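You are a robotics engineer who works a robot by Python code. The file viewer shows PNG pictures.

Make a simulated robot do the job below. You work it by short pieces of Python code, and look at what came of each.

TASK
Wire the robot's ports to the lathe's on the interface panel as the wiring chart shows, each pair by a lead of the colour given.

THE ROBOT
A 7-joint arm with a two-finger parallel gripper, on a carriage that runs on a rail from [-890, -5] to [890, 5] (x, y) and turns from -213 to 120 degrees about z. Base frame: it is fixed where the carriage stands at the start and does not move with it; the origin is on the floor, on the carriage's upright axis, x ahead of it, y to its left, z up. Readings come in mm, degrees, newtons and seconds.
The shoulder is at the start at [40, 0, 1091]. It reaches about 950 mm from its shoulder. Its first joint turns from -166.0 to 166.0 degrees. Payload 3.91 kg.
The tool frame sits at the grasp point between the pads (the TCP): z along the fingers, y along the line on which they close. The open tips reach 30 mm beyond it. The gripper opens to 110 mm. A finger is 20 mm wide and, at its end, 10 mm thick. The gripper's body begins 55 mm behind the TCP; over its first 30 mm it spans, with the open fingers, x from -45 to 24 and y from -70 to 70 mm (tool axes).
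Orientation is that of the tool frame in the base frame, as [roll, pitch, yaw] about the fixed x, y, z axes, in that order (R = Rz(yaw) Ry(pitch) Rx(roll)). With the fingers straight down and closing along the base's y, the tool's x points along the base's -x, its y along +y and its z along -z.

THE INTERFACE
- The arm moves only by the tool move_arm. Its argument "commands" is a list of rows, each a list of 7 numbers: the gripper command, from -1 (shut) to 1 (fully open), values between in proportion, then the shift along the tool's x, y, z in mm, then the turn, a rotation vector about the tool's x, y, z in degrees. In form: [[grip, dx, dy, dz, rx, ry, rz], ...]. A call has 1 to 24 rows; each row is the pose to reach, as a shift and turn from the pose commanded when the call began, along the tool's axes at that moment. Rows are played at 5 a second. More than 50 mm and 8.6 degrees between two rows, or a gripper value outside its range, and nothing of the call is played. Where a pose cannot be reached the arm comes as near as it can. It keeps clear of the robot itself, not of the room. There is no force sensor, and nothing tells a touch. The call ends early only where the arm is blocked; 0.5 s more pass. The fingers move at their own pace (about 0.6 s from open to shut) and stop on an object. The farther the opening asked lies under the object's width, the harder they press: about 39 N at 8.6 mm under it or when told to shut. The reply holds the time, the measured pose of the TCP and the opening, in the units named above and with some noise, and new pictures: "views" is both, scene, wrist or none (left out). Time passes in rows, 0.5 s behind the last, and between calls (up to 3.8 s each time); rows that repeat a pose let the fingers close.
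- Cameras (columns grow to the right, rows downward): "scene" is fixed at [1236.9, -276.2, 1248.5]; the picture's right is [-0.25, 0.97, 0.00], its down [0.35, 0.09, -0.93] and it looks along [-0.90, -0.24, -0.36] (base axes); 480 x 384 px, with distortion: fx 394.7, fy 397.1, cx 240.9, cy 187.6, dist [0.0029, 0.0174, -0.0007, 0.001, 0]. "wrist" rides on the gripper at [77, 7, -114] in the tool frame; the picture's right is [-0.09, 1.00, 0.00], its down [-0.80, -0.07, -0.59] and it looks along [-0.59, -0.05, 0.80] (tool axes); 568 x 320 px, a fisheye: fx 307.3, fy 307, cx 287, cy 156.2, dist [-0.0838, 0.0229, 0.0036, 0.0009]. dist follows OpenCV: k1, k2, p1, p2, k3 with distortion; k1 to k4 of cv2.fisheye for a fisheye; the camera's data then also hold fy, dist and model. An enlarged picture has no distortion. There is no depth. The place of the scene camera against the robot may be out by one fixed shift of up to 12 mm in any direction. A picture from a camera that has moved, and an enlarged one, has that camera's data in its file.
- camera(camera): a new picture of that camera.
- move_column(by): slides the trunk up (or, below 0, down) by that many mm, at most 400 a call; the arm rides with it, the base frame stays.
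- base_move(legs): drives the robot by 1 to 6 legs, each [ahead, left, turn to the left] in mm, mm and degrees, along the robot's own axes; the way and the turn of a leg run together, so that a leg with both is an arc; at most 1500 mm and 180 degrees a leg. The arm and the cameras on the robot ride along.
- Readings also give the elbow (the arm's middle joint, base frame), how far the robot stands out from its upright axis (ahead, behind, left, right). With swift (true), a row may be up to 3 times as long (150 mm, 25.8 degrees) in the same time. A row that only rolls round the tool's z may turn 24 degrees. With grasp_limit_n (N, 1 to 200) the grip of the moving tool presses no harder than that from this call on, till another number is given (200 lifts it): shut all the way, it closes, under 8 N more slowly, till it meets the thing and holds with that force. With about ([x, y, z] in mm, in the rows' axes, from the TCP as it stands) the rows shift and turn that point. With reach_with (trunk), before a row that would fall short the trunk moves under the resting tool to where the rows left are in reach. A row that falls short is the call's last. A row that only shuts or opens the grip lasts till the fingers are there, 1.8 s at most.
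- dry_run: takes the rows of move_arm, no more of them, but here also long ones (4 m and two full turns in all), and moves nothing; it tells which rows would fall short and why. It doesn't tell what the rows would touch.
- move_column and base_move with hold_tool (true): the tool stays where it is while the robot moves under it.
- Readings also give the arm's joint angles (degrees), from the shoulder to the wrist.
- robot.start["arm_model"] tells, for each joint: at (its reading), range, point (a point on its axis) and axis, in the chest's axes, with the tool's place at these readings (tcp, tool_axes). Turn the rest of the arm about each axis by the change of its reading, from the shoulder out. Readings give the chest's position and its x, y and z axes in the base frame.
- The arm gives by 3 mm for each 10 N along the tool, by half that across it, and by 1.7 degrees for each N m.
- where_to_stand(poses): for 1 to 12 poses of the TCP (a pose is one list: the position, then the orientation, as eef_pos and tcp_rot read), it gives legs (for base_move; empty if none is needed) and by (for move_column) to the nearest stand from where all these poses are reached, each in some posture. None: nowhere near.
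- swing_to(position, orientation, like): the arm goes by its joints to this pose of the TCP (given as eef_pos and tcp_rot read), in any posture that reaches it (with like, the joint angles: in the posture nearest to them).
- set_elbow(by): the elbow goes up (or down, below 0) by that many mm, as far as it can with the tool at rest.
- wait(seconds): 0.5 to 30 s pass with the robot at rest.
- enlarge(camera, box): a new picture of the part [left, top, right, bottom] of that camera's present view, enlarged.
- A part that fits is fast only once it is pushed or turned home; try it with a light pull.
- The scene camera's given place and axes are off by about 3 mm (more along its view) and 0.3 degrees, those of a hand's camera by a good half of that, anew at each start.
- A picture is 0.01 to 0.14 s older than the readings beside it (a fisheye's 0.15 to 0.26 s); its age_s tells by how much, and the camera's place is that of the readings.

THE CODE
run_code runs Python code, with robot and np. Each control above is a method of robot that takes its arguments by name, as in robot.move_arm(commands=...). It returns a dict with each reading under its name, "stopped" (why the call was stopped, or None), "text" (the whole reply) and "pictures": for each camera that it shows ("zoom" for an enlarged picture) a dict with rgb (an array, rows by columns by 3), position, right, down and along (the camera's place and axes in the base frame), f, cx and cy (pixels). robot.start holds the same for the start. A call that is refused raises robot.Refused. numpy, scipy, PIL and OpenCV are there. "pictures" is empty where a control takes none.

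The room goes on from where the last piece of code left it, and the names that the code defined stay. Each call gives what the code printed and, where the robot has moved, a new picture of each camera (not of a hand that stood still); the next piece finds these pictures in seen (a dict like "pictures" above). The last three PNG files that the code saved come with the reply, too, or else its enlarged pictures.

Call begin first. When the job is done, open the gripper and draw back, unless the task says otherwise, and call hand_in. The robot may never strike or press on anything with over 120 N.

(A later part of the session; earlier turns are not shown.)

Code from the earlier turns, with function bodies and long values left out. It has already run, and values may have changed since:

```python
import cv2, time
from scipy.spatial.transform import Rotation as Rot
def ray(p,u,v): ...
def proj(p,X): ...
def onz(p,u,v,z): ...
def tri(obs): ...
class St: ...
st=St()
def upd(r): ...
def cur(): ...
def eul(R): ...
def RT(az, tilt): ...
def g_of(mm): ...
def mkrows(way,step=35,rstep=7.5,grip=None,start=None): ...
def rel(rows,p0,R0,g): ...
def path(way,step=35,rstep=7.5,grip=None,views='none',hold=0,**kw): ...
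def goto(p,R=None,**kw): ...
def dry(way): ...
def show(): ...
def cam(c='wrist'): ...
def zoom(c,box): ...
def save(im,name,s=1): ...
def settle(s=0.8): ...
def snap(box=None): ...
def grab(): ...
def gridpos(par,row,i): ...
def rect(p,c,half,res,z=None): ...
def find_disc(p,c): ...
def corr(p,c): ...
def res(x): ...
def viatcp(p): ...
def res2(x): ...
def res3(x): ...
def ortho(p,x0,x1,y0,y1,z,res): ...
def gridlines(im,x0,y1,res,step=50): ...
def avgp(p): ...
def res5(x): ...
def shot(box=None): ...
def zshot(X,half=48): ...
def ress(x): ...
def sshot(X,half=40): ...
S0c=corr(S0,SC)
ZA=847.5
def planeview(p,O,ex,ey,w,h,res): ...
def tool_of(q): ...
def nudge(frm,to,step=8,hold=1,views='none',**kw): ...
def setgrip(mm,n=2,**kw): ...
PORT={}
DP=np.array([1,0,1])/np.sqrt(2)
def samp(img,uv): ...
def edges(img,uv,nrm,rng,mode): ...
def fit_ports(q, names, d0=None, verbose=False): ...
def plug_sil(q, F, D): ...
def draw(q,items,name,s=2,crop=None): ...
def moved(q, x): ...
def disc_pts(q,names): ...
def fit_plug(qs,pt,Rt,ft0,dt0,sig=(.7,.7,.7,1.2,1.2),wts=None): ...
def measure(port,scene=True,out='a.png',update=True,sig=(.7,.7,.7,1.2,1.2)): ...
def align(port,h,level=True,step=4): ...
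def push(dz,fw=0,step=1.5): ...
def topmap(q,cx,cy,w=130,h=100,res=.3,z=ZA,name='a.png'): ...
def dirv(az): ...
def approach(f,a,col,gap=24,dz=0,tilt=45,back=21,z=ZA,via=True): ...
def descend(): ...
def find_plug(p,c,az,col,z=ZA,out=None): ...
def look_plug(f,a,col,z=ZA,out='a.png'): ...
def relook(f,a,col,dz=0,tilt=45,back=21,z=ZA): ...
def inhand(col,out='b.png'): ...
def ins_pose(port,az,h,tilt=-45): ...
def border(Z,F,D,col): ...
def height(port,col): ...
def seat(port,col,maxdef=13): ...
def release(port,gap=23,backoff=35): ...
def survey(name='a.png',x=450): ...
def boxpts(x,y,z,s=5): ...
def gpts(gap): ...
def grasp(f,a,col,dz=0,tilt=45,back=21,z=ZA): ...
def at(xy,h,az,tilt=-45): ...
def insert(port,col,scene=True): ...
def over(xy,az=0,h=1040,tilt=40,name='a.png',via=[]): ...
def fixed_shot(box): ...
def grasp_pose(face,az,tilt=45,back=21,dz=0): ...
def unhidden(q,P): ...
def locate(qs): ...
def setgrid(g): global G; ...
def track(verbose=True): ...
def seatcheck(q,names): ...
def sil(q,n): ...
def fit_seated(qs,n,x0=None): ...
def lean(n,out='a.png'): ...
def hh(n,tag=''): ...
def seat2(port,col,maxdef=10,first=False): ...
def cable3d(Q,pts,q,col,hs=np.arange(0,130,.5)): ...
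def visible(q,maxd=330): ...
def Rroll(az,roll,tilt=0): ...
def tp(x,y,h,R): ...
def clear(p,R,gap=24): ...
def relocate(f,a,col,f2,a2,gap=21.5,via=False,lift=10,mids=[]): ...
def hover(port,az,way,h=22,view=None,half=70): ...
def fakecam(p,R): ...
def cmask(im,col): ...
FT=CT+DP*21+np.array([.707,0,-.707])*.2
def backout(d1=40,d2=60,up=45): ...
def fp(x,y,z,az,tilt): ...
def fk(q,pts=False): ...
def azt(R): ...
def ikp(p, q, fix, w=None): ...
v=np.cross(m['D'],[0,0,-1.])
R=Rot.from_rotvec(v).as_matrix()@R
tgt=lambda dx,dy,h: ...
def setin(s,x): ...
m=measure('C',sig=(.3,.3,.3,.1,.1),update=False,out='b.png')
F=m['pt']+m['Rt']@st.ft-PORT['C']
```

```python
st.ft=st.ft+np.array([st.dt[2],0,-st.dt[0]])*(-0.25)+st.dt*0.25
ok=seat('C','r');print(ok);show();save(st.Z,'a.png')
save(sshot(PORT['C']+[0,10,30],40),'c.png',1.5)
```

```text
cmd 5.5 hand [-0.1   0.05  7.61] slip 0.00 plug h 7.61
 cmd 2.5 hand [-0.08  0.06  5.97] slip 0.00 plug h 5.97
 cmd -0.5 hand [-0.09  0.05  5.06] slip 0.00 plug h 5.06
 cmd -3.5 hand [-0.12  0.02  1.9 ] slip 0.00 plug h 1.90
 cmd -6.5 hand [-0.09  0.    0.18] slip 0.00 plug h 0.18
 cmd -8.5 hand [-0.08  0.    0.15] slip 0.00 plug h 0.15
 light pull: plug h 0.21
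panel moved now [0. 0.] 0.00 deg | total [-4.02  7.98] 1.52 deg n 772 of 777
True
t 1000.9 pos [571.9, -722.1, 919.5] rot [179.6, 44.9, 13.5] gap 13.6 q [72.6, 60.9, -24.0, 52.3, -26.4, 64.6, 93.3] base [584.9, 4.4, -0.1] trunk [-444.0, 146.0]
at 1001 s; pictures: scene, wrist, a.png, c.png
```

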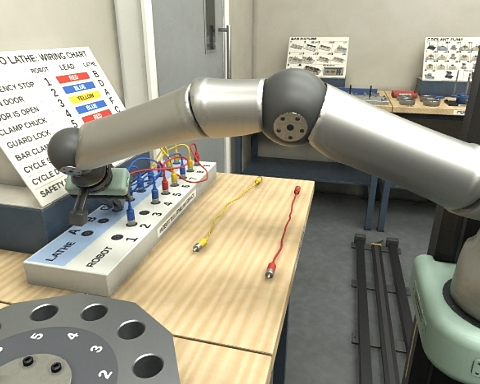

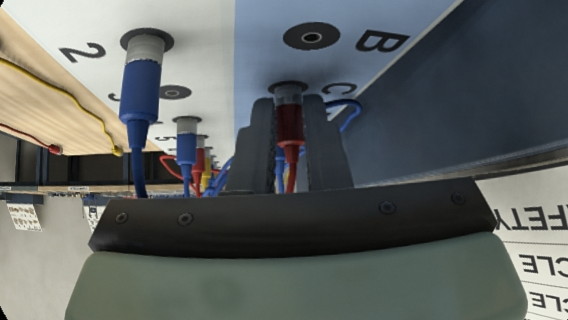

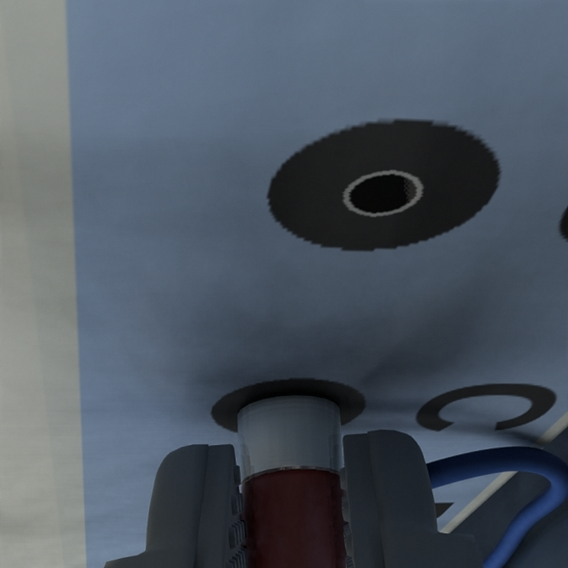

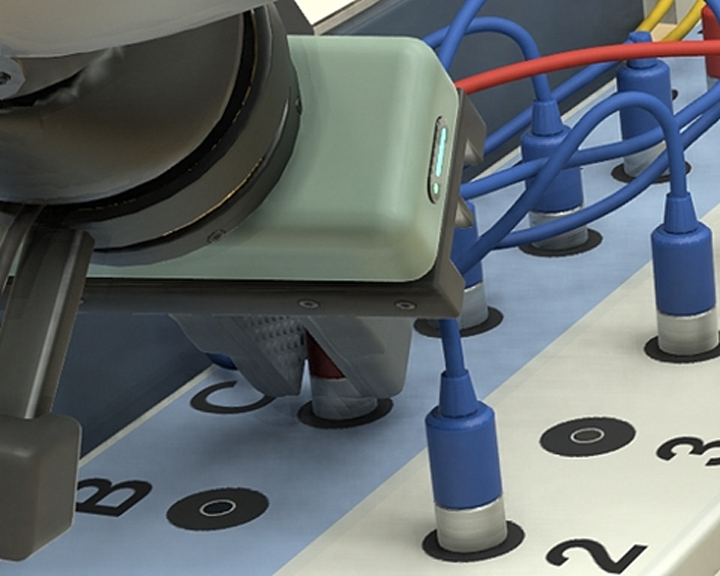

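```python
setgrip(22,n=3);p,R=cur()
goto(p-R[:,2]*38+[0,0,3],R,step=7);settle(.5);Wb=shot();save(Wb['rgb'],'a.png',1.5)
goto(p-R[:,2]*48+[0,5,60],R,step=10);settle(.5);show();print(st.r['elbow'])
save(sshot(PORT['3']+[0,-20,40],60),'c.png',1.5)
```

```text
t 1006.1 pos [604.9, -706.5, 1013.1] rot [179.6, 44.9, 13.5] gap 22.4 q [69.7, 54.5, -24.9, 49.7, -25.6, 73.3, 89.1] base [584.9, 4.4, -0.1] trunk [-444.0, 146.0]
[721.1, -309.8, 1191.6]
at 1006 s; pictures: scene, wrist, a.png, c.png
```

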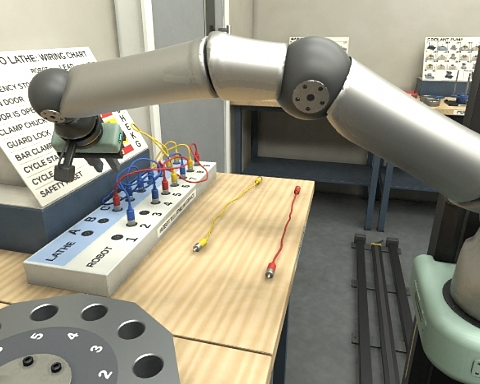

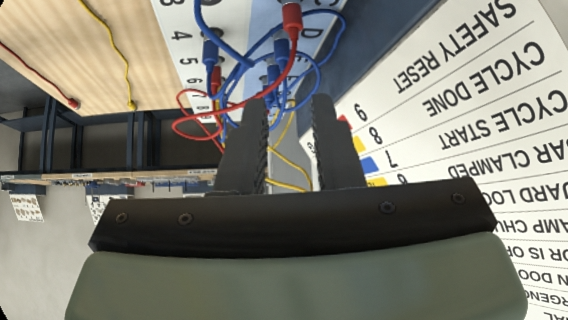

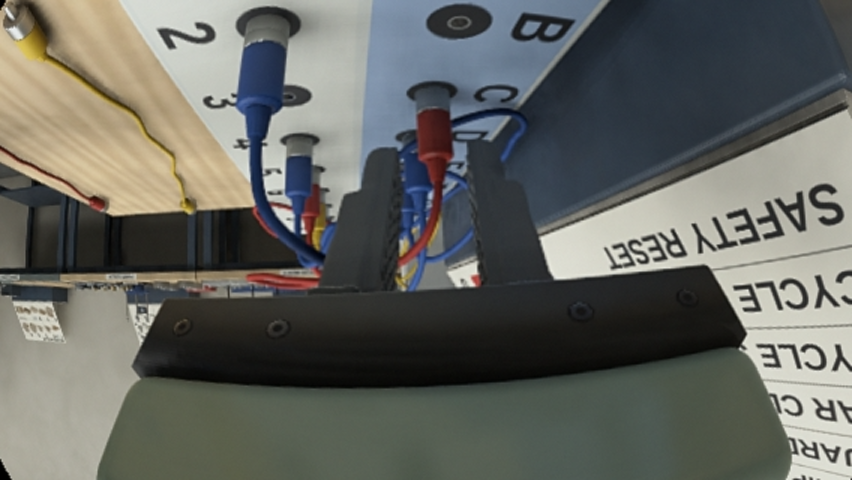

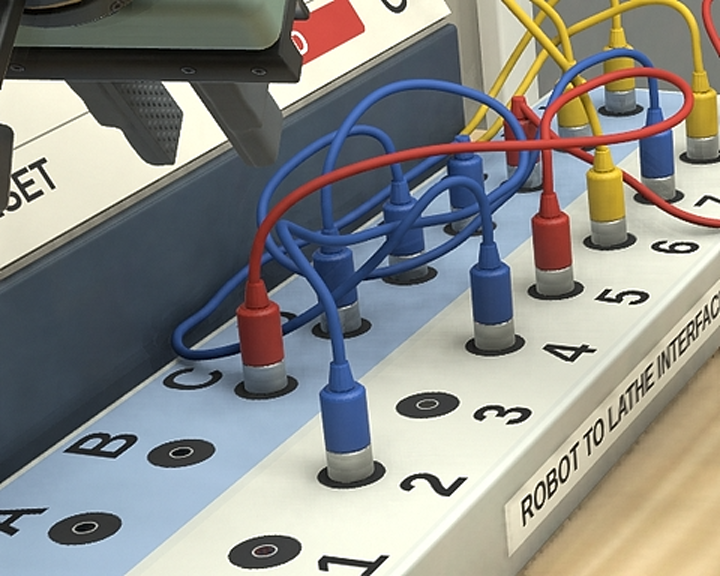

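```python
p,R=cur();goto(p+[5,40,50],R,step=15)
upd(robot.move_column(by=100,hold_tool=True));show()
via=[(np.array([610,-560,1070]),RT(8,-10))]
t=dry(via+[(np.array([582,-370,1000]),RT(0,45)),grasp_pose([652,-369,ZA],0)]);print(t);assert t.startswith('every')
Q=over((632,-375),0,h=1000,tilt=45,via=via);show()
r=find_plug(Q,[631,-369],0,'r');print(r)
```

```text
t 1009.4 pos [609.4, -667.7, 1063.8] rot [179.5, 45.0, 13.5] gap 22.4 q [65.5, 49.6, -24.7, 67.9, -29.6, 63.6, 98.0] base [584.9, 4.4, -0.1] trunk [-544.0, 46.0]
every row is in reach
t 1013.1 pos [584.1, -374.6, 997.8] rot [179.8, -45.2, 0.2] gap 110.0 q [117.3, 25.2, 1.2, 122.4, 44.4, 64.4, 32.3] base [584.9, 4.4, -0.1] trunk [-544.0, 46.0]
(array([ 653.93, -370.09,  847.5 ]), np.float64(0.5990480489589516), np.float64(0.8801460571464701))
at 1013 s; pictures: scene, wrist, a.png
```

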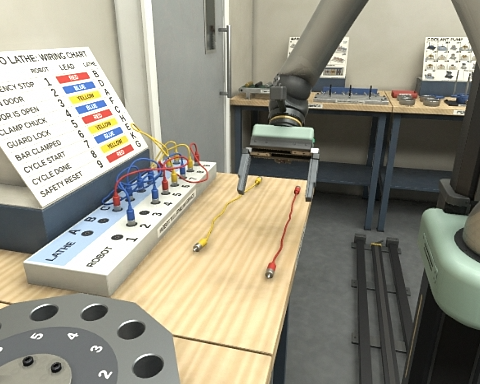

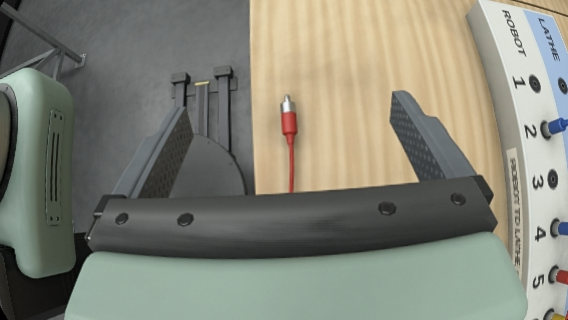

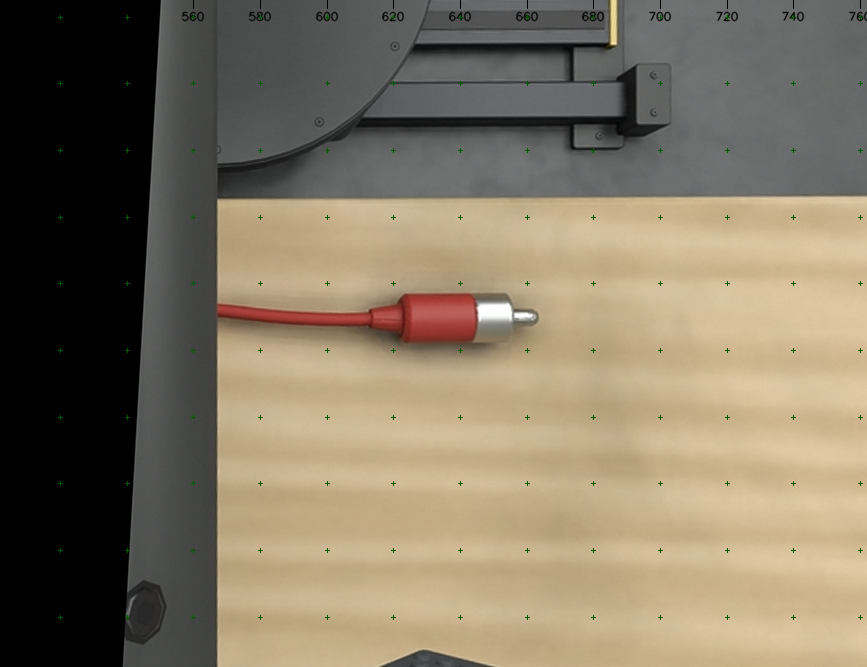

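```python
f,a=approach(r[0],r[1],'r',gap=24,via=False)
grasp(f,a,'r');show();ft_g,dt_g=st.ft.copy(),st.dt.copy()
```

```text
plug [ 653.03 -369.94  847.5 ] az 0.1 w 0.82 err [-1.27  0.72  8.21]
at grasp err [-0.6  -0.46  0.71]
plug [ 652.48 -370.3   847.5 ] az -0.1 w 0.76 err [-0.06 -0.2   0.71]
inhand s -0.6 fit [-0.06  0.27 -0.09  0.32  0.74] gap 13.3
t 1020.9 pos [616.1, -369.6, 916.2] rot [-179.7, -44.9, 0.2] gap 13.3 q [115.5, 35.0, 3.6, 125.8, 51.2, 53.1, 23.6] base [584.9, 4.4, -0.1] trunk [-544.0, 46.0]
at 1021 s; pictures: scene, wrist, a.png, b.png
```

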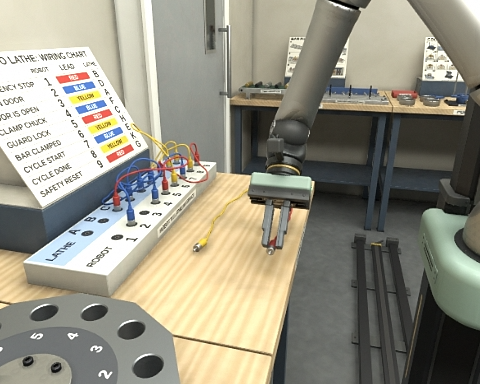

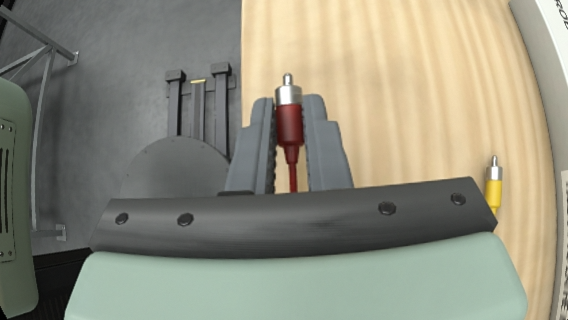

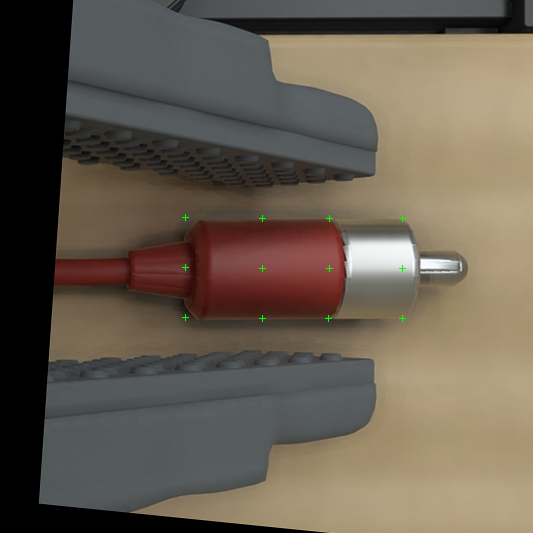

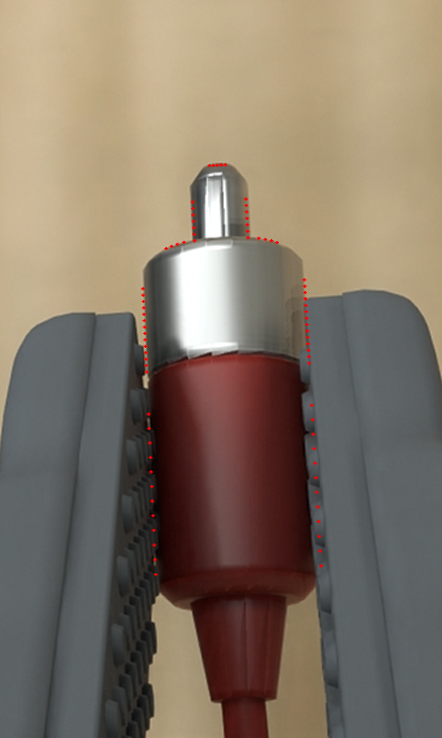

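```python
print('turret edge',[onz(S0c,u,v,921).round() for u,v in [(178,365),(170,330),(135,303)]])
w=[fp(740,-395,905,-5,45),fp(850,-415,920,-8,45)]
t=dry(w);print(t);assert t.startswith('every')
path(w,step=12,rstep=3)
upd(robot.base_move(legs=[[90,0,0]],hold_tool=True))
w=[fp(900,-425,945,-8,45),fp(960,-440,950,-8,45)]
t=dry(w);print(t);assert t.startswith('every')
path(w,step=12,rstep=3);settle(.5);show()
q=sshot(np.array([600,-440,850]),90);save(q,'c.png',1.5)
```

```text
turret edge [array([ 949., -413.,  921.]), array([ 903., -442.,  921.]), array([ 869., -506.,  921.])]
every row is in reach
every row is in reach
t 1030.7 pos [928.2, -434.7, 973.4] rot [179.5, -45.0, -7.8] gap 13.3 q [94.1, 29.6, 15.9, 122.4, 71.6, 36.9, 44.4] base [678.8, 1.8, 0.0] trunk [-544.0, 46.0]
at 1031 s; pictures: scene, wrist, c.png
```

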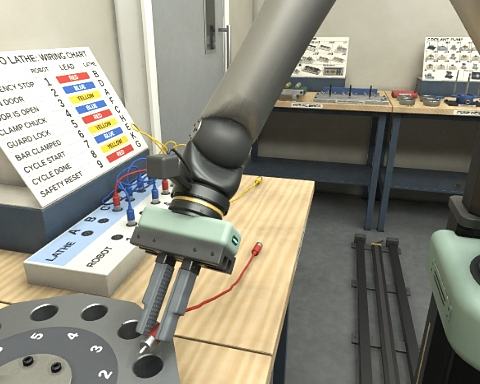

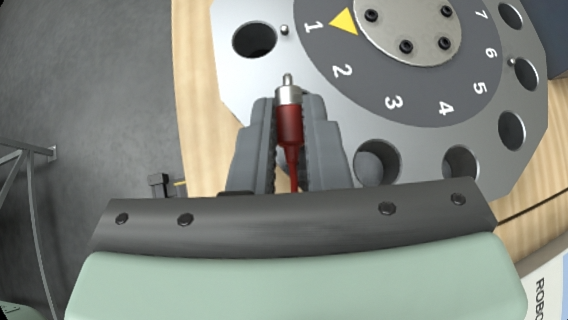

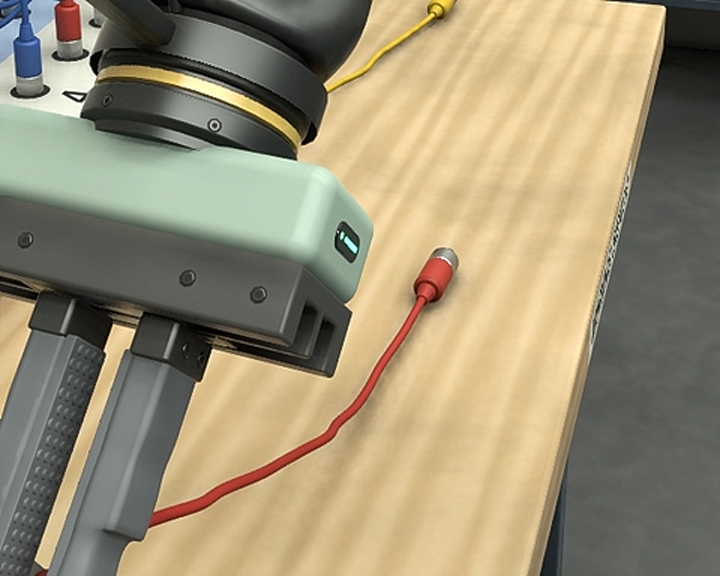

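```python
print('free body',onz(q,436/1.5,276/1.5,ZA))
w=[fp(930,-440,975,-8,45),fp(850,-540,975,-15,45),fp(820,-620,970,-25,40),fp(800,-690,965,-30,35)]
t=dry(w);print(t,[clear(*x) for x in w]);assert t.startswith('every')
path(w,step=12,rstep=3);settle(.5);show()
q=sshot(np.array([620,-480,850]),90);save(q,'c.png',1.5)
```

```text
free body [ 572.4  -409.69  847.5 ]
every row is in reach [{'panel': 190.8, 'stand': 332.7, 'plugs': {}}, {'panel': 106.8, 'stand': 245.1, 'plugs': {}}, {'panel': 80.1, 'stand': 172.1, 'plugs': {}}, {'panel': 76.8, 'stand': 102.9, 'plugs': {}}]
t 1037.7 pos [775.0, -674.2, 989.6] rot [-179.9, -34.9, -29.8] gap 13.3 q [91.4, 46.9, -3.9, 77.8, 47.3, 49.1, 86.0] base [678.8, 1.8, 0.0] trunk [-544.0, 46.0]
at 1038 s; pictures: scene, wrist, c.png
```

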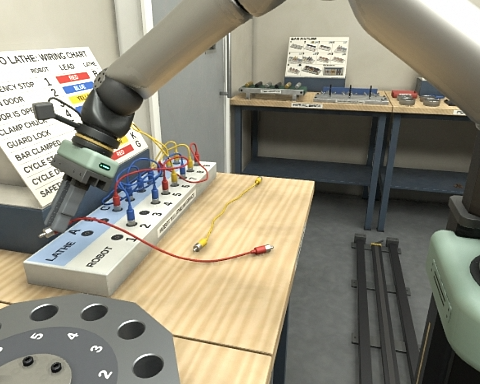

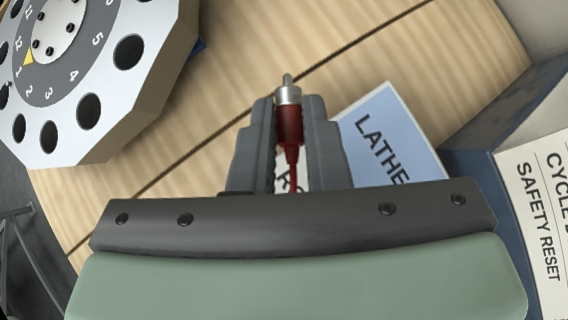

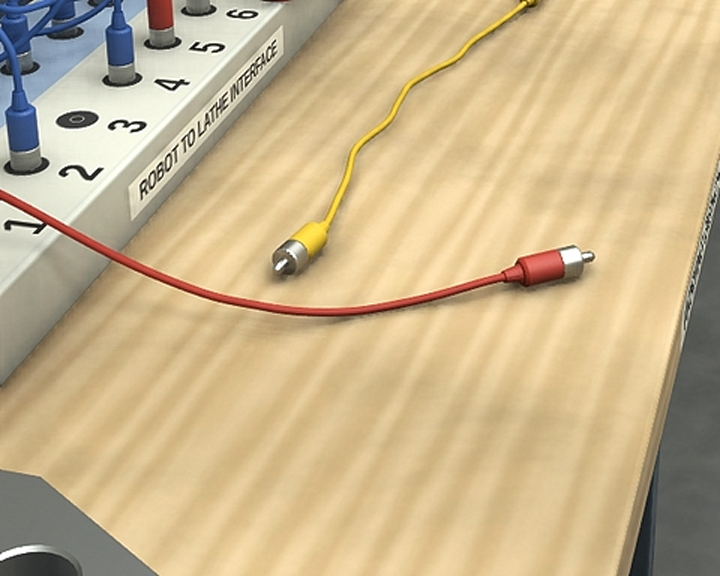

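```python
w=[fp(750,-655,970,-10,0),fp(705,-650,960,15,-45),at((680,-657),32,18)]
print([clear(*x) for x in w])
hover('1',18,w,h=20,view=np.array([640,-540,880]),half=110)
```

```text
[{'panel': 94.5, 'stand': 133.4, 'plugs': {}}, {'panel': 81.0, 'stand': 136.9, 'plugs': {}}, {'panel': 38.1, 'stand': 121.0, 'plugs': {}}]
every row is in reach {'panel': 6.1, 'stand': 108.4, 'plugs': {}}
t 1045.4 pos [681.2, -654.8, 939.1] rot [-179.7, 44.7, 18.2] gap 13.3 q [57.7, 60.2, -38.9, 78.0, -16.3, 44.2, 95.2] base [678.8, 1.8, 0.0] trunk [-544.0, 46.0]
panel moved now [-0.02  0.  ] -0.00 deg | total [-4.04  7.98] 1.52 deg n 593 of 607
1 camfix [-0.9  -0.19  0.04 -0.02  0.17 -0.02] {'n': 423, 'of': 428, 'rms': 0.26} inhand d [-0.28 -0.1   0.27  1.32  0.13] | tip [-0.97 -0.47  9.7 ] face h 19.5 lean [ 1.88 -0.01]
at 1045 s; pictures: scene, wrist, a.png, c.png
```

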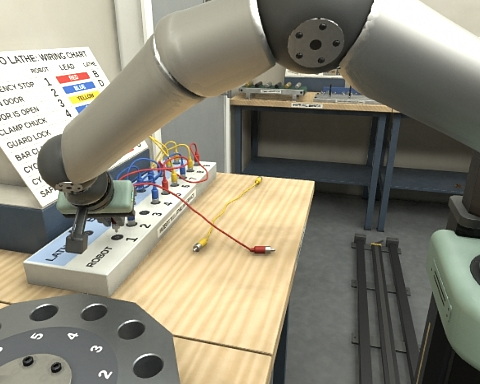

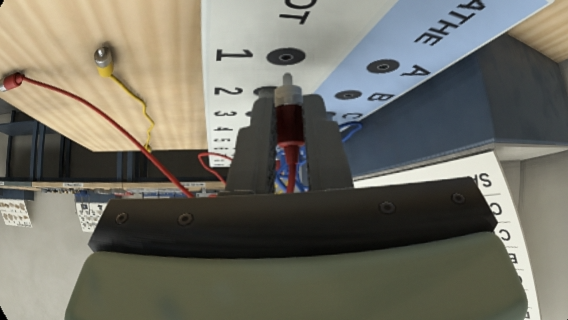

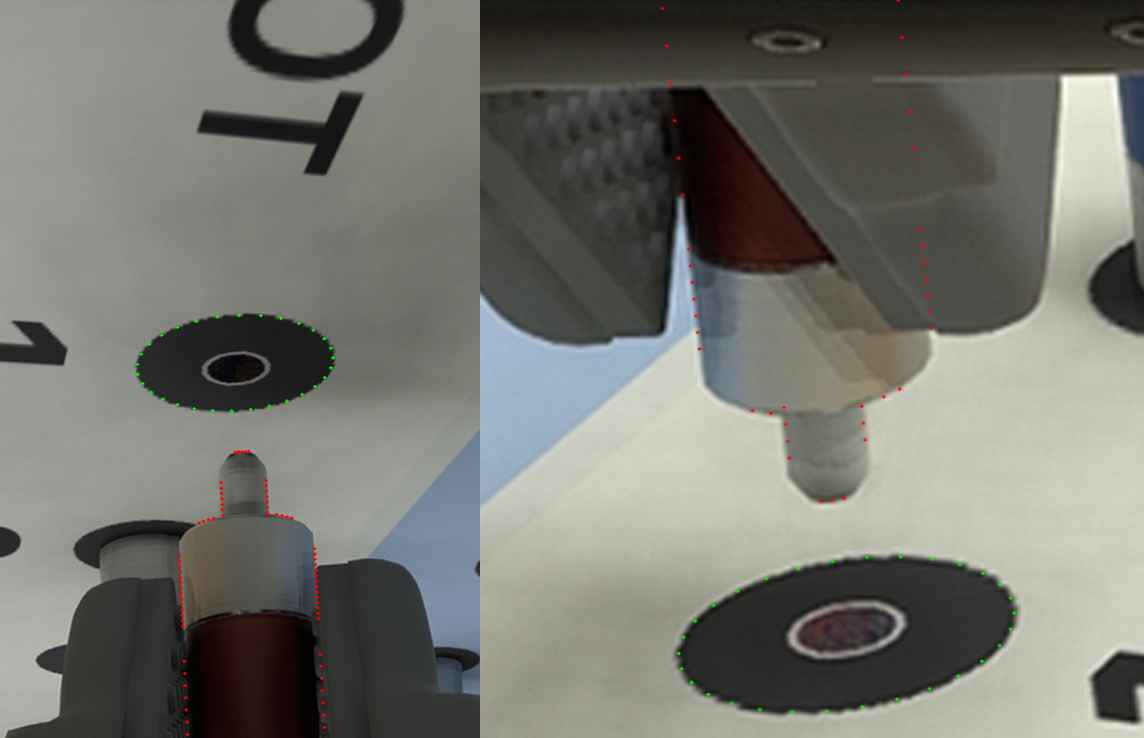

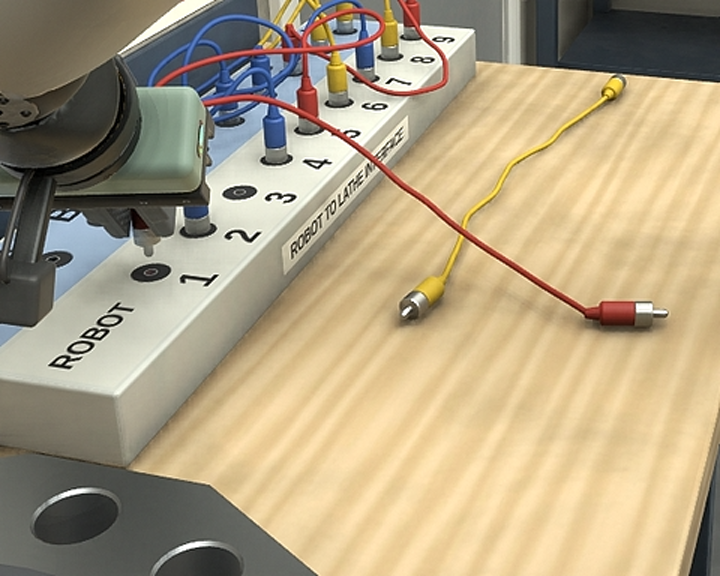

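```python
def keeplean(port):
    st.ft,st.dt=ft_g.copy(),dt_g.copy()
    m=measure(port,sig=(.7,.7,.7,.15,.8),out=None)
    return m
keeplean('1')
align('1',12.5);m=measure('1',out='b.png',update=False,sig=(.3,.3,.3,.1,.1))
F=m['pt']+m['Rt']@st.ft-PORT['1'];print('face',F)
if np.hypot(*F[:2])>.7: align('1',12.5,level=False);m=measure('1',out='b.png',update=False,sig=(.3,.3,.3,.1,.1))
ok=seat('1','r');print(ok);show();save(st.Z,'a.png')
```

```text
1 camfix [-0.91 -0.19  0.04 -0.02  0.17 -0.02] {'n': 424, 'of': 428, 'rms': 0.26} inhand d [-0.31 -0.1   0.23  0.05  0.2 ] | tip [-1.2  -0.56  9.74] face h 19.5 lean [ 0.7  -0.47]
1 camfix [-0.95 -0.6  -0.21 -0.02  0.16  0.02] {'n': 404, 'of': 413, 'rms': 0.26} inhand d [ 0.03  0.   -0.03  0.02 -0.  ] | tip [-0.36  0.04  2.86] face h 12.7 lean [-0.15 -0.22]
face [-0.37  0.07 12.63]
 cmd 5.5 hand [-0.57 -0.33  6.94] slip 0.00 plug h 6.94
 cmd 2.5 hand [-0.76 -0.41  5.59] slip 0.00 plug h 5.59
 cmd -0.5 hand [-1.02 -0.48  4.27] slip 0.00 plug h 4.27
 cmd -3.5 hand [-0.55 -0.34  0.78] slip 0.00 plug h 0.78
 cmd -5.5 hand [-0.71 -0.39 -0.11] slip 0.00 plug h -0.11
 cmd -7.5 hand [-0.64 -0.38 -0.13] slip 0.00 plug h -0.13
 light pull: plug h -0.15
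panel moved now [0.02 0.  ] 0.00 deg | total [-4.02  7.99] 1.52 deg n 460 of 470
True
t 1059.6 pos [682.6, -655.6, 919.5] rot [-179.1, 45.6, 18.9] gap 13.3 q [57.2, 62.9, -39.4, 77.4, -16.2, 43.6, 96.6] base [678.8, 1.8, 0.0] trunk [-544.0, 46.0]
at 1060 s; pictures: scene, wrist, b.png, a.png
```

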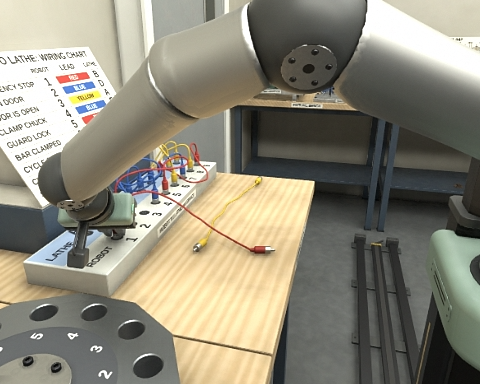

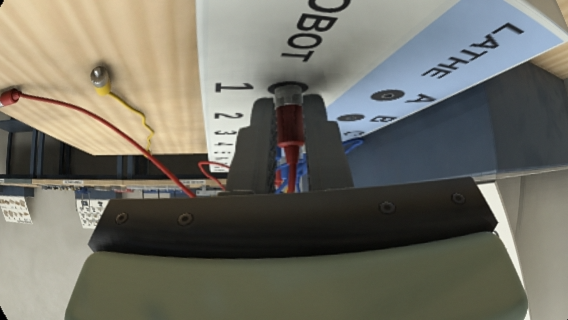

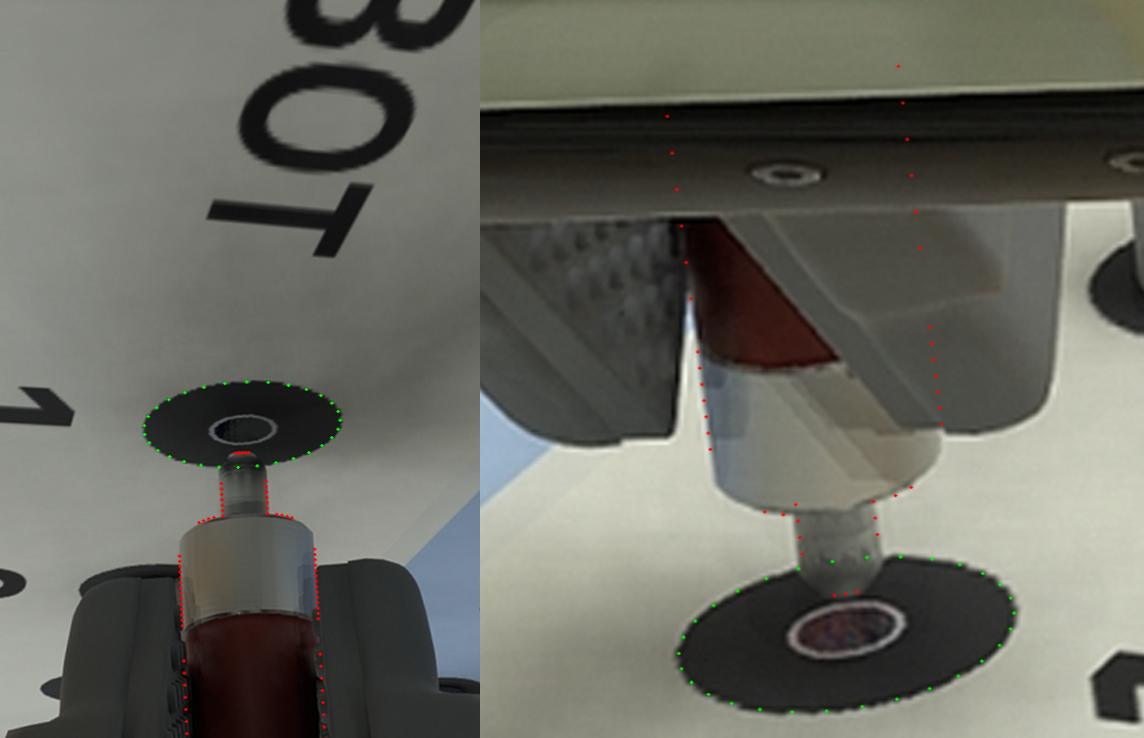

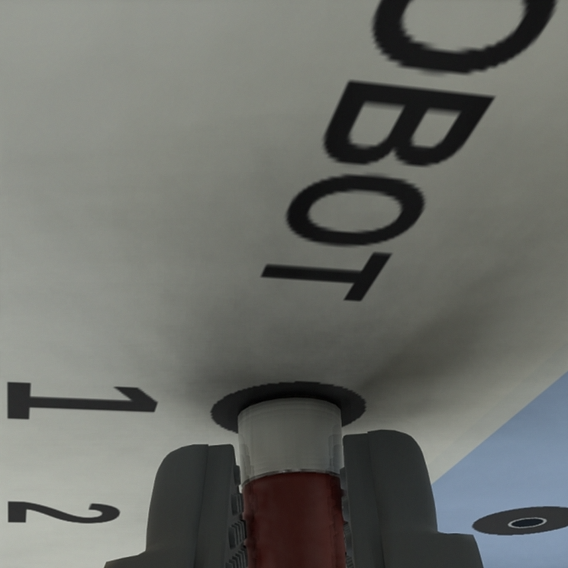

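```python
setgrip(22,n=3);p,R=cur()
goto(p-R[:,2]*40+[0,0,3],R,step=7)
goto(p-R[:,2]*60+[0,0,85],R,step=12);settle(.5);show()
q=sshot(np.array([620,-560,880]),110);save(q,'c.png',1.5)
qq=sshot(np.array([570,-400,850]),40);m_=cmask(qq['rgb'],'r');m_=cv2.morphologyEx(m_,cv2.MORPH_OPEN,np.ones((21,21),np.uint8));ys,xs=np.nonzero(m_);cb=onz(qq,xs.mean(),ys.mean(),ZA);print(cb)
via=[(np.array([680,-540,1080]),RT(40,-10)),(np.array([610,-470,1060]),RT(90,20))]
print(dry(via+[(np.r_[cb[:2],1000]-dirv(105)*50,RT(105,45)),grasp_pose(cb+dirv(105)*21,105)]))
```

```text
t 1065.1 pos [722.7, -642.5, 1046.8] rot [-179.0, 45.2, 18.7] gap 22.2 q [52.6, 50.7, -40.7, 77.0, -17.7, 55.3, 91.7] base [678.8, 1.8, 0.0] trunk [-544.0, 46.0]
[ 573.3  -406.05  847.5 ]
every row is in reach
at 1065 s; pictures: scene, wrist, c.png
```

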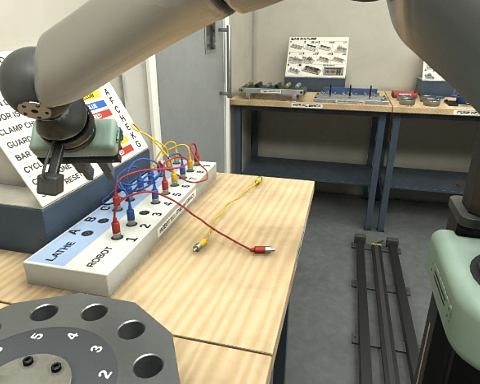

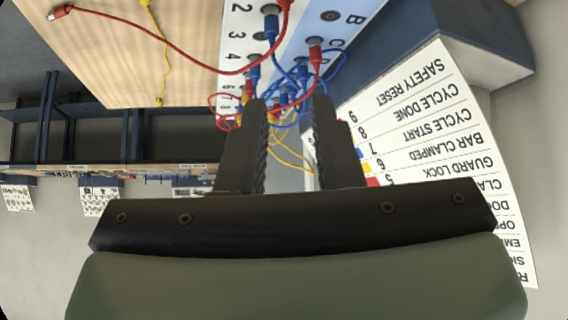

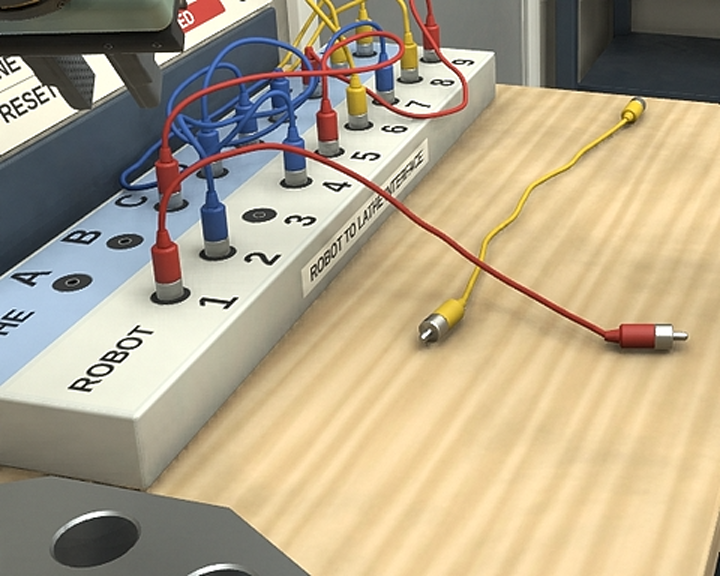

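```python
Q=over(cb[:2],105,h=1010,tilt=45,via=via);show();print(st.r['elbow'])
r=find_plug(Q,cb[:2],100,'r');print(r)
```

```text
t 1069.8 pos [587.5, -454.1, 1011.1] rot [-179.6, -45.3, 104.4] gap 110.0 q [92.2, 45.1, -9.8, 82.5, -11.7, 94.3, -22.6] base [678.8, 1.8, 0.0] trunk [-544.0, 46.0]
[698.9, -290.3, 1343.3]
(array([ 567.19, -383.  ,  847.5 ]), np.float64(104.61041560906193), np.float64(0.8876848715880541))
at 1070 s; pictures: scene, wrist, a.png
```

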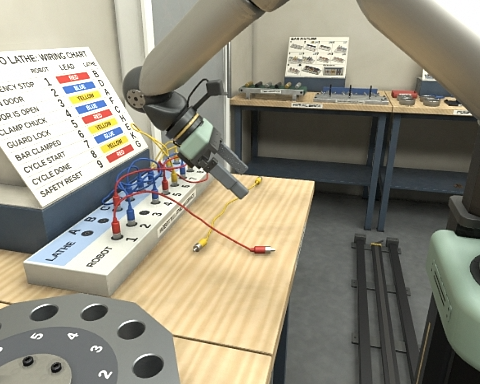

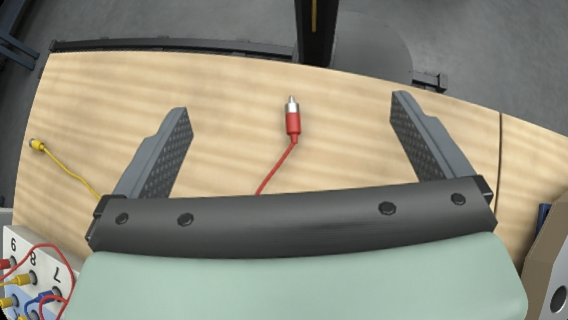

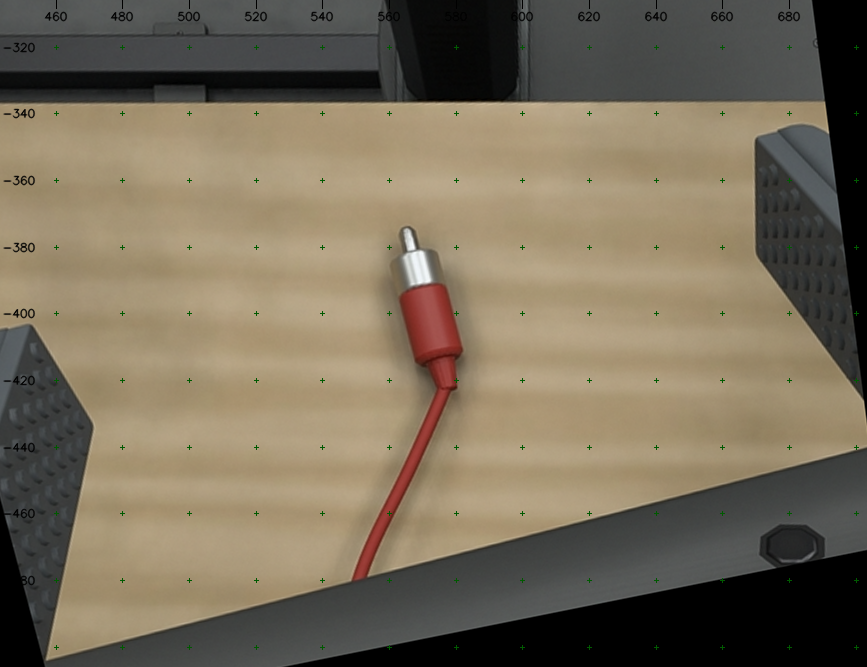

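```python
f,a=approach(r[0],r[1],'r',gap=24,via=False)
grasp(f,a,'r');show();ft_g,dt_g=st.ft.copy(),st.dt.copy()
```

```text
plug [ 568.54 -382.7   847.5 ] az 104.7 w 0.81 err [-0.43  0.43  7.72]
at grasp err [-0.51 -0.53  0.01]
plug [ 567.85 -383.42  847.5 ] az 104.5 w 0.79 err [0.27 0.21 0.01]
inhand s -0.4 fit [ 0.15  0.   -0.31  0.15 -0.58] gap 13.6
t 1077.9 pos [574.7, -417.0, 915.5] rot [179.6, -45.1, 105.0] gap 13.6 q [93.6, 50.3, -9.8, 91.3, -11.5, 80.2, -21.2] base [678.8, 1.8, 0.0] trunk [-544.0, 46.0]
at 1078 s; pictures: scene, wrist, a.png, b.png
```

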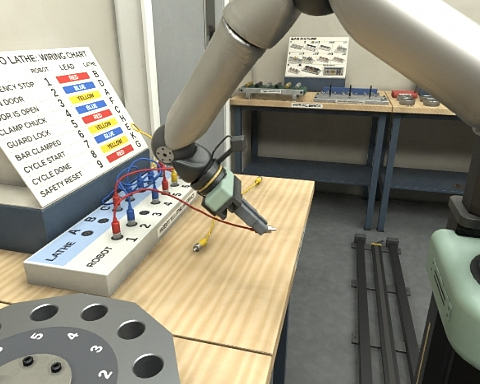

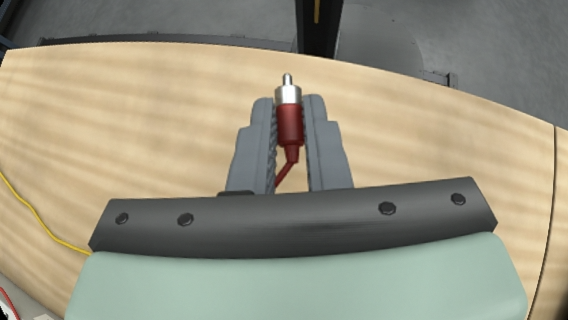

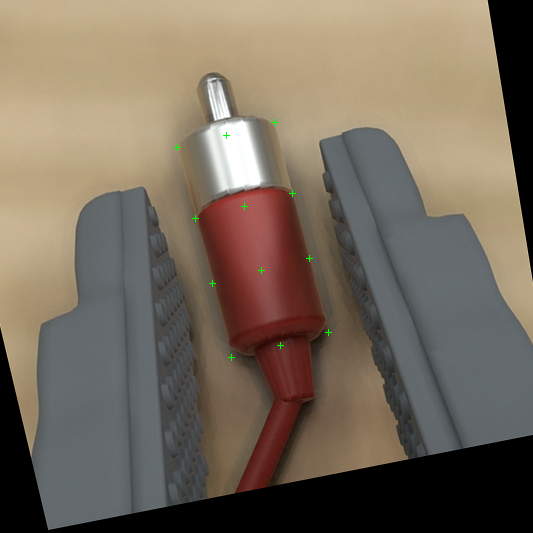

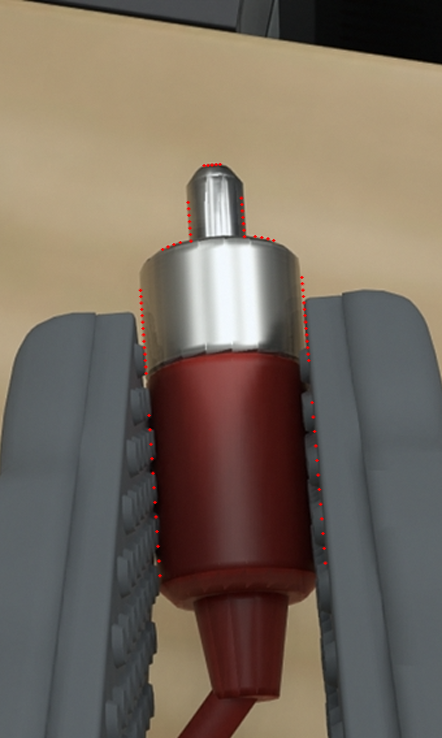

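```python
for az in (-10,-5,0,7,14,20): print(az,clear(*ins_pose('B',az,0)))
w=[fp(590,-440,960,100,30),fp(625,-510,1020,75,0),fp(650,-600,1060,40,-30),fp(655,-680,1060,15,-45)]
t=dry(w+[ins_pose('B',5,80),ins_pose('B',5,-9)]);print(t);assert t.startswith('every')
path(w,step=16,rstep=4.5);settle(.5);show();print(st.r['elbow'])
save(sshot(PORT['2']+[0,0,80],100),'c.png',1.5)
```

```text
-10 {'panel': 6.1, 'stand': 10.1, 'plugs': {}}
-5 {'panel': 6.1, 'stand': 17.8, 'plugs': {}}
0 {'panel': 6.1, 'stand': 26.0, 'plugs': {'1': 21.2}}
7 {'panel': 6.1, 'stand': 33.3, 'plugs': {'1': 15.4}}
14 {'panel': 6.1, 'stand': 40.7, 'plugs': {'1': 13.5}}
20 {'panel': 6.1, 'stand': 46.8, 'plugs': {'1': 13.5}}
every row is in reach
t 1086.0 pos [678.0, -673.4, 1092.7] rot [179.9, 45.1, 14.7] gap 13.6 q [60.1, 51.8, -40.8, 65.8, -15.1, 61.6, 85.9] base [678.8, 1.8, 0.0] trunk [-544.0, 46.0]
[852.3, -284.6, 1314.2]
at 1086 s; pictures: scene, wrist, c.png
```

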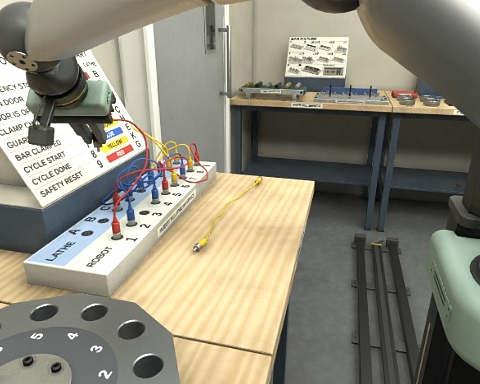

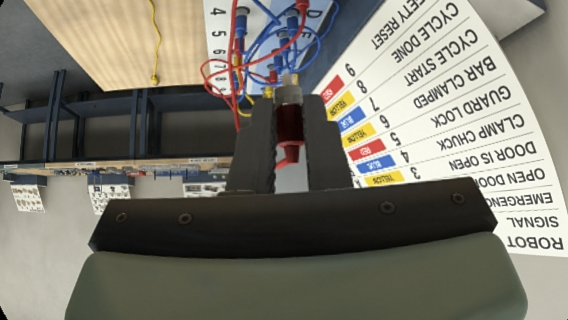

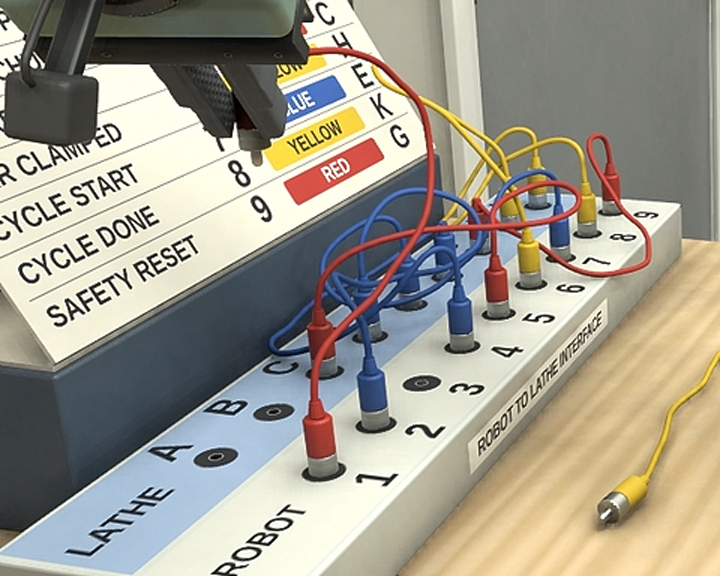

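```python
upd(robot.move_column(by=-100,hold_tool=True));upd(robot.base_move(legs=[[-40,0,0]],hold_tool=True))
w=[fp(635,-735,1030,10,-45),fp(622,-742,970,8,-45),at((618,-735),45,8)]
t=dry(w+[ins_pose('B',8,-9)]);print(t,[clear(*x) for x in w]);assert t.startswith('every')
path(w,step=10,rstep=3);settle(.5);show();print(st.r['elbow'])
save(sshot(PORT['2']+[-20,10,50],80),'c.png',1.5)
```

```text
would fall short: row 1, 2 (row 1: the arm is stretched; short by 7.0 mm and 1.0 degrees; another posture of the arm reaches the last pose; with reach_with the robot looks for a place from which the rows are in reach) [{'panel': 151.0, 'stand': 92.8, 'plugs': {}}, {'panel': 91.0, 'stand': 48.5, 'plugs': {}}, {'panel': 51.1, 'stand': 39.1, 'plugs': {}}]
Traceback (most recent call last):
  File "code159", line 3, in <module>
    t=dry(w+[ins_pose('B',8,-9)]);print(t,[clear(*x) for x in w]);assert t.startswith('every')
                                                                         ~~~~~~~~~~~~^^^^^^^^^
AssertionError
at 1090 s; pictures: scene, wrist
```

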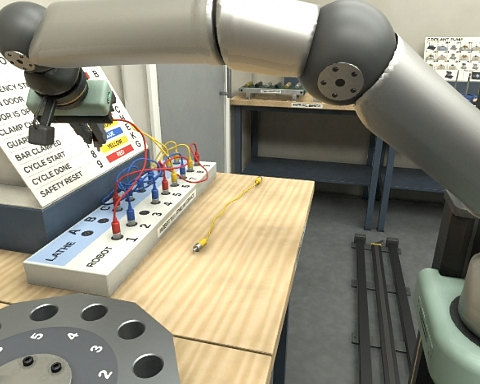

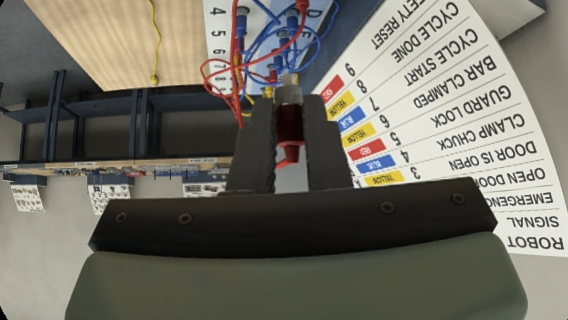

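```python
upd(robot.move_column(by=70,hold_tool=True));upd(robot.base_move(legs=[[60,0,0]],hold_tool=True));show()
w=[fp(635,-730,1025,12,-45),fp(622,-738,970,10,-45),at((618,-733),45,10)]
t=dry(w+[ins_pose('B',10,-9)]);print(t,[clear(*x) for x in w]);assert t.startswith('every')
path(w,step=10,rstep=3);settle(.5);show();print(st.r['elbow'])
save(sshot(PORT['2']+[-20,10,50],80),'c.png',1.5)
```

```text
t 1093.6 pos [678.5, -674.4, 1092.8] rot [179.9, 45.1, 14.8] gap 13.6 q [62.1, 49.8, -41.1, 63.9, -15.1, 63.3, 82.4] base [696.0, -0.6, 0.1] trunk [-511.0, 79.0]
every row is in reach [{'panel': 146.0, 'stand': 92.1, 'plugs': {}}, {'panel': 91.0, 'stand': 52.6, 'plugs': {}}, {'panel': 51.1, 'stand': 42.9, 'plugs': {}}]
t 1098.2 pos [637.0, -729.6, 965.5] rot [-179.8, 45.0, 10.3] gap 13.6 q [72.5, 68.5, -38.7, 46.1, -10.1, 64.8, 86.9] base [695.7, -0.6, 0.1] trunk [-511.0, 79.0]
[821.5, -350.0, 1177.4]
at 1098 s; pictures: scene, wrist, c.png
```

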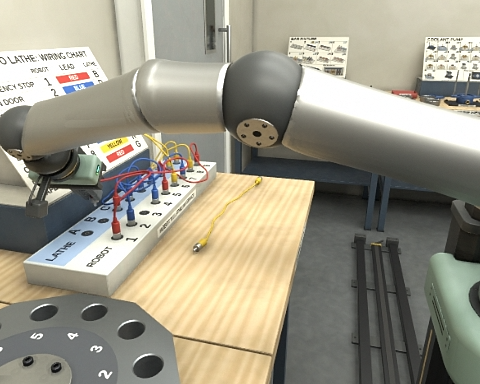

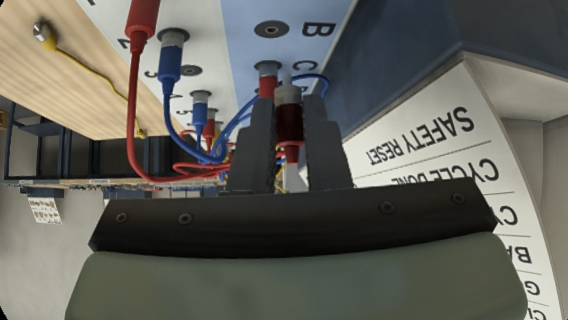

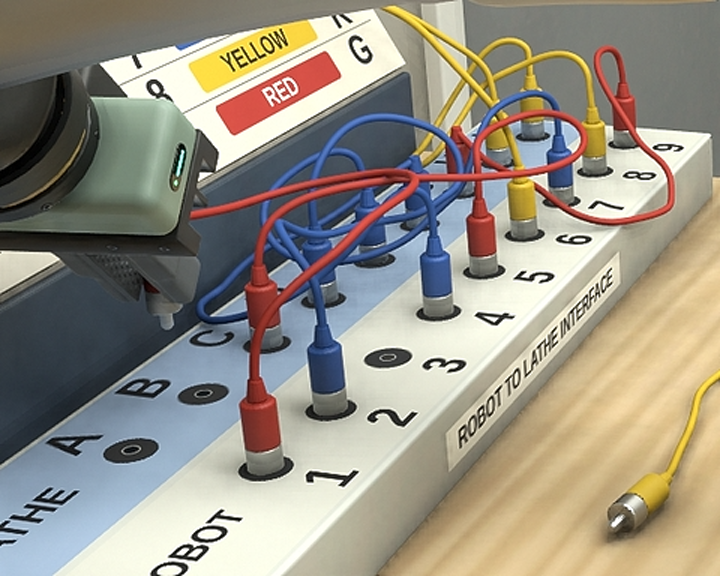

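```python
way=[ins_pose('B',10,20)];path(way,step=8,rstep=3);settle(.6);show();track()
st.ft,st.dt=ft_g.copy(),dt_g.copy();m=measure('B',sig=(.7,.7,.7,.15,.8))
save(sshot(PORT['B']+[0,10,30],50),'c.png',1.5)
```

```text
t 1099.8 pos [627.9, -721.5, 940.9] rot [179.5, 45.0, 9.8] gap 13.6 q [71.7, 68.7, -39.0, 51.1, -10.1, 59.9, 88.6] base [695.7, -0.6, 0.1] trunk [-511.0, 79.0]
panel moved now [-0.   -0.01] 0.00 deg | total [-4.02  7.97] 1.53 deg n 751 of 751
B camfix [-0.61 -0.91 -1.77  0.1   0.29 -0.03] {'n': 336, 'of': 346, 'rms': 0.29} inhand d [-0.04 -0.04 -0.04  0.04  1.16] | tip [ 0.29  0.54 10.16] face h 20.0 lean [ 0.08 -0.77]
at 1100 s; pictures: scene, wrist, a.png, c.png
```

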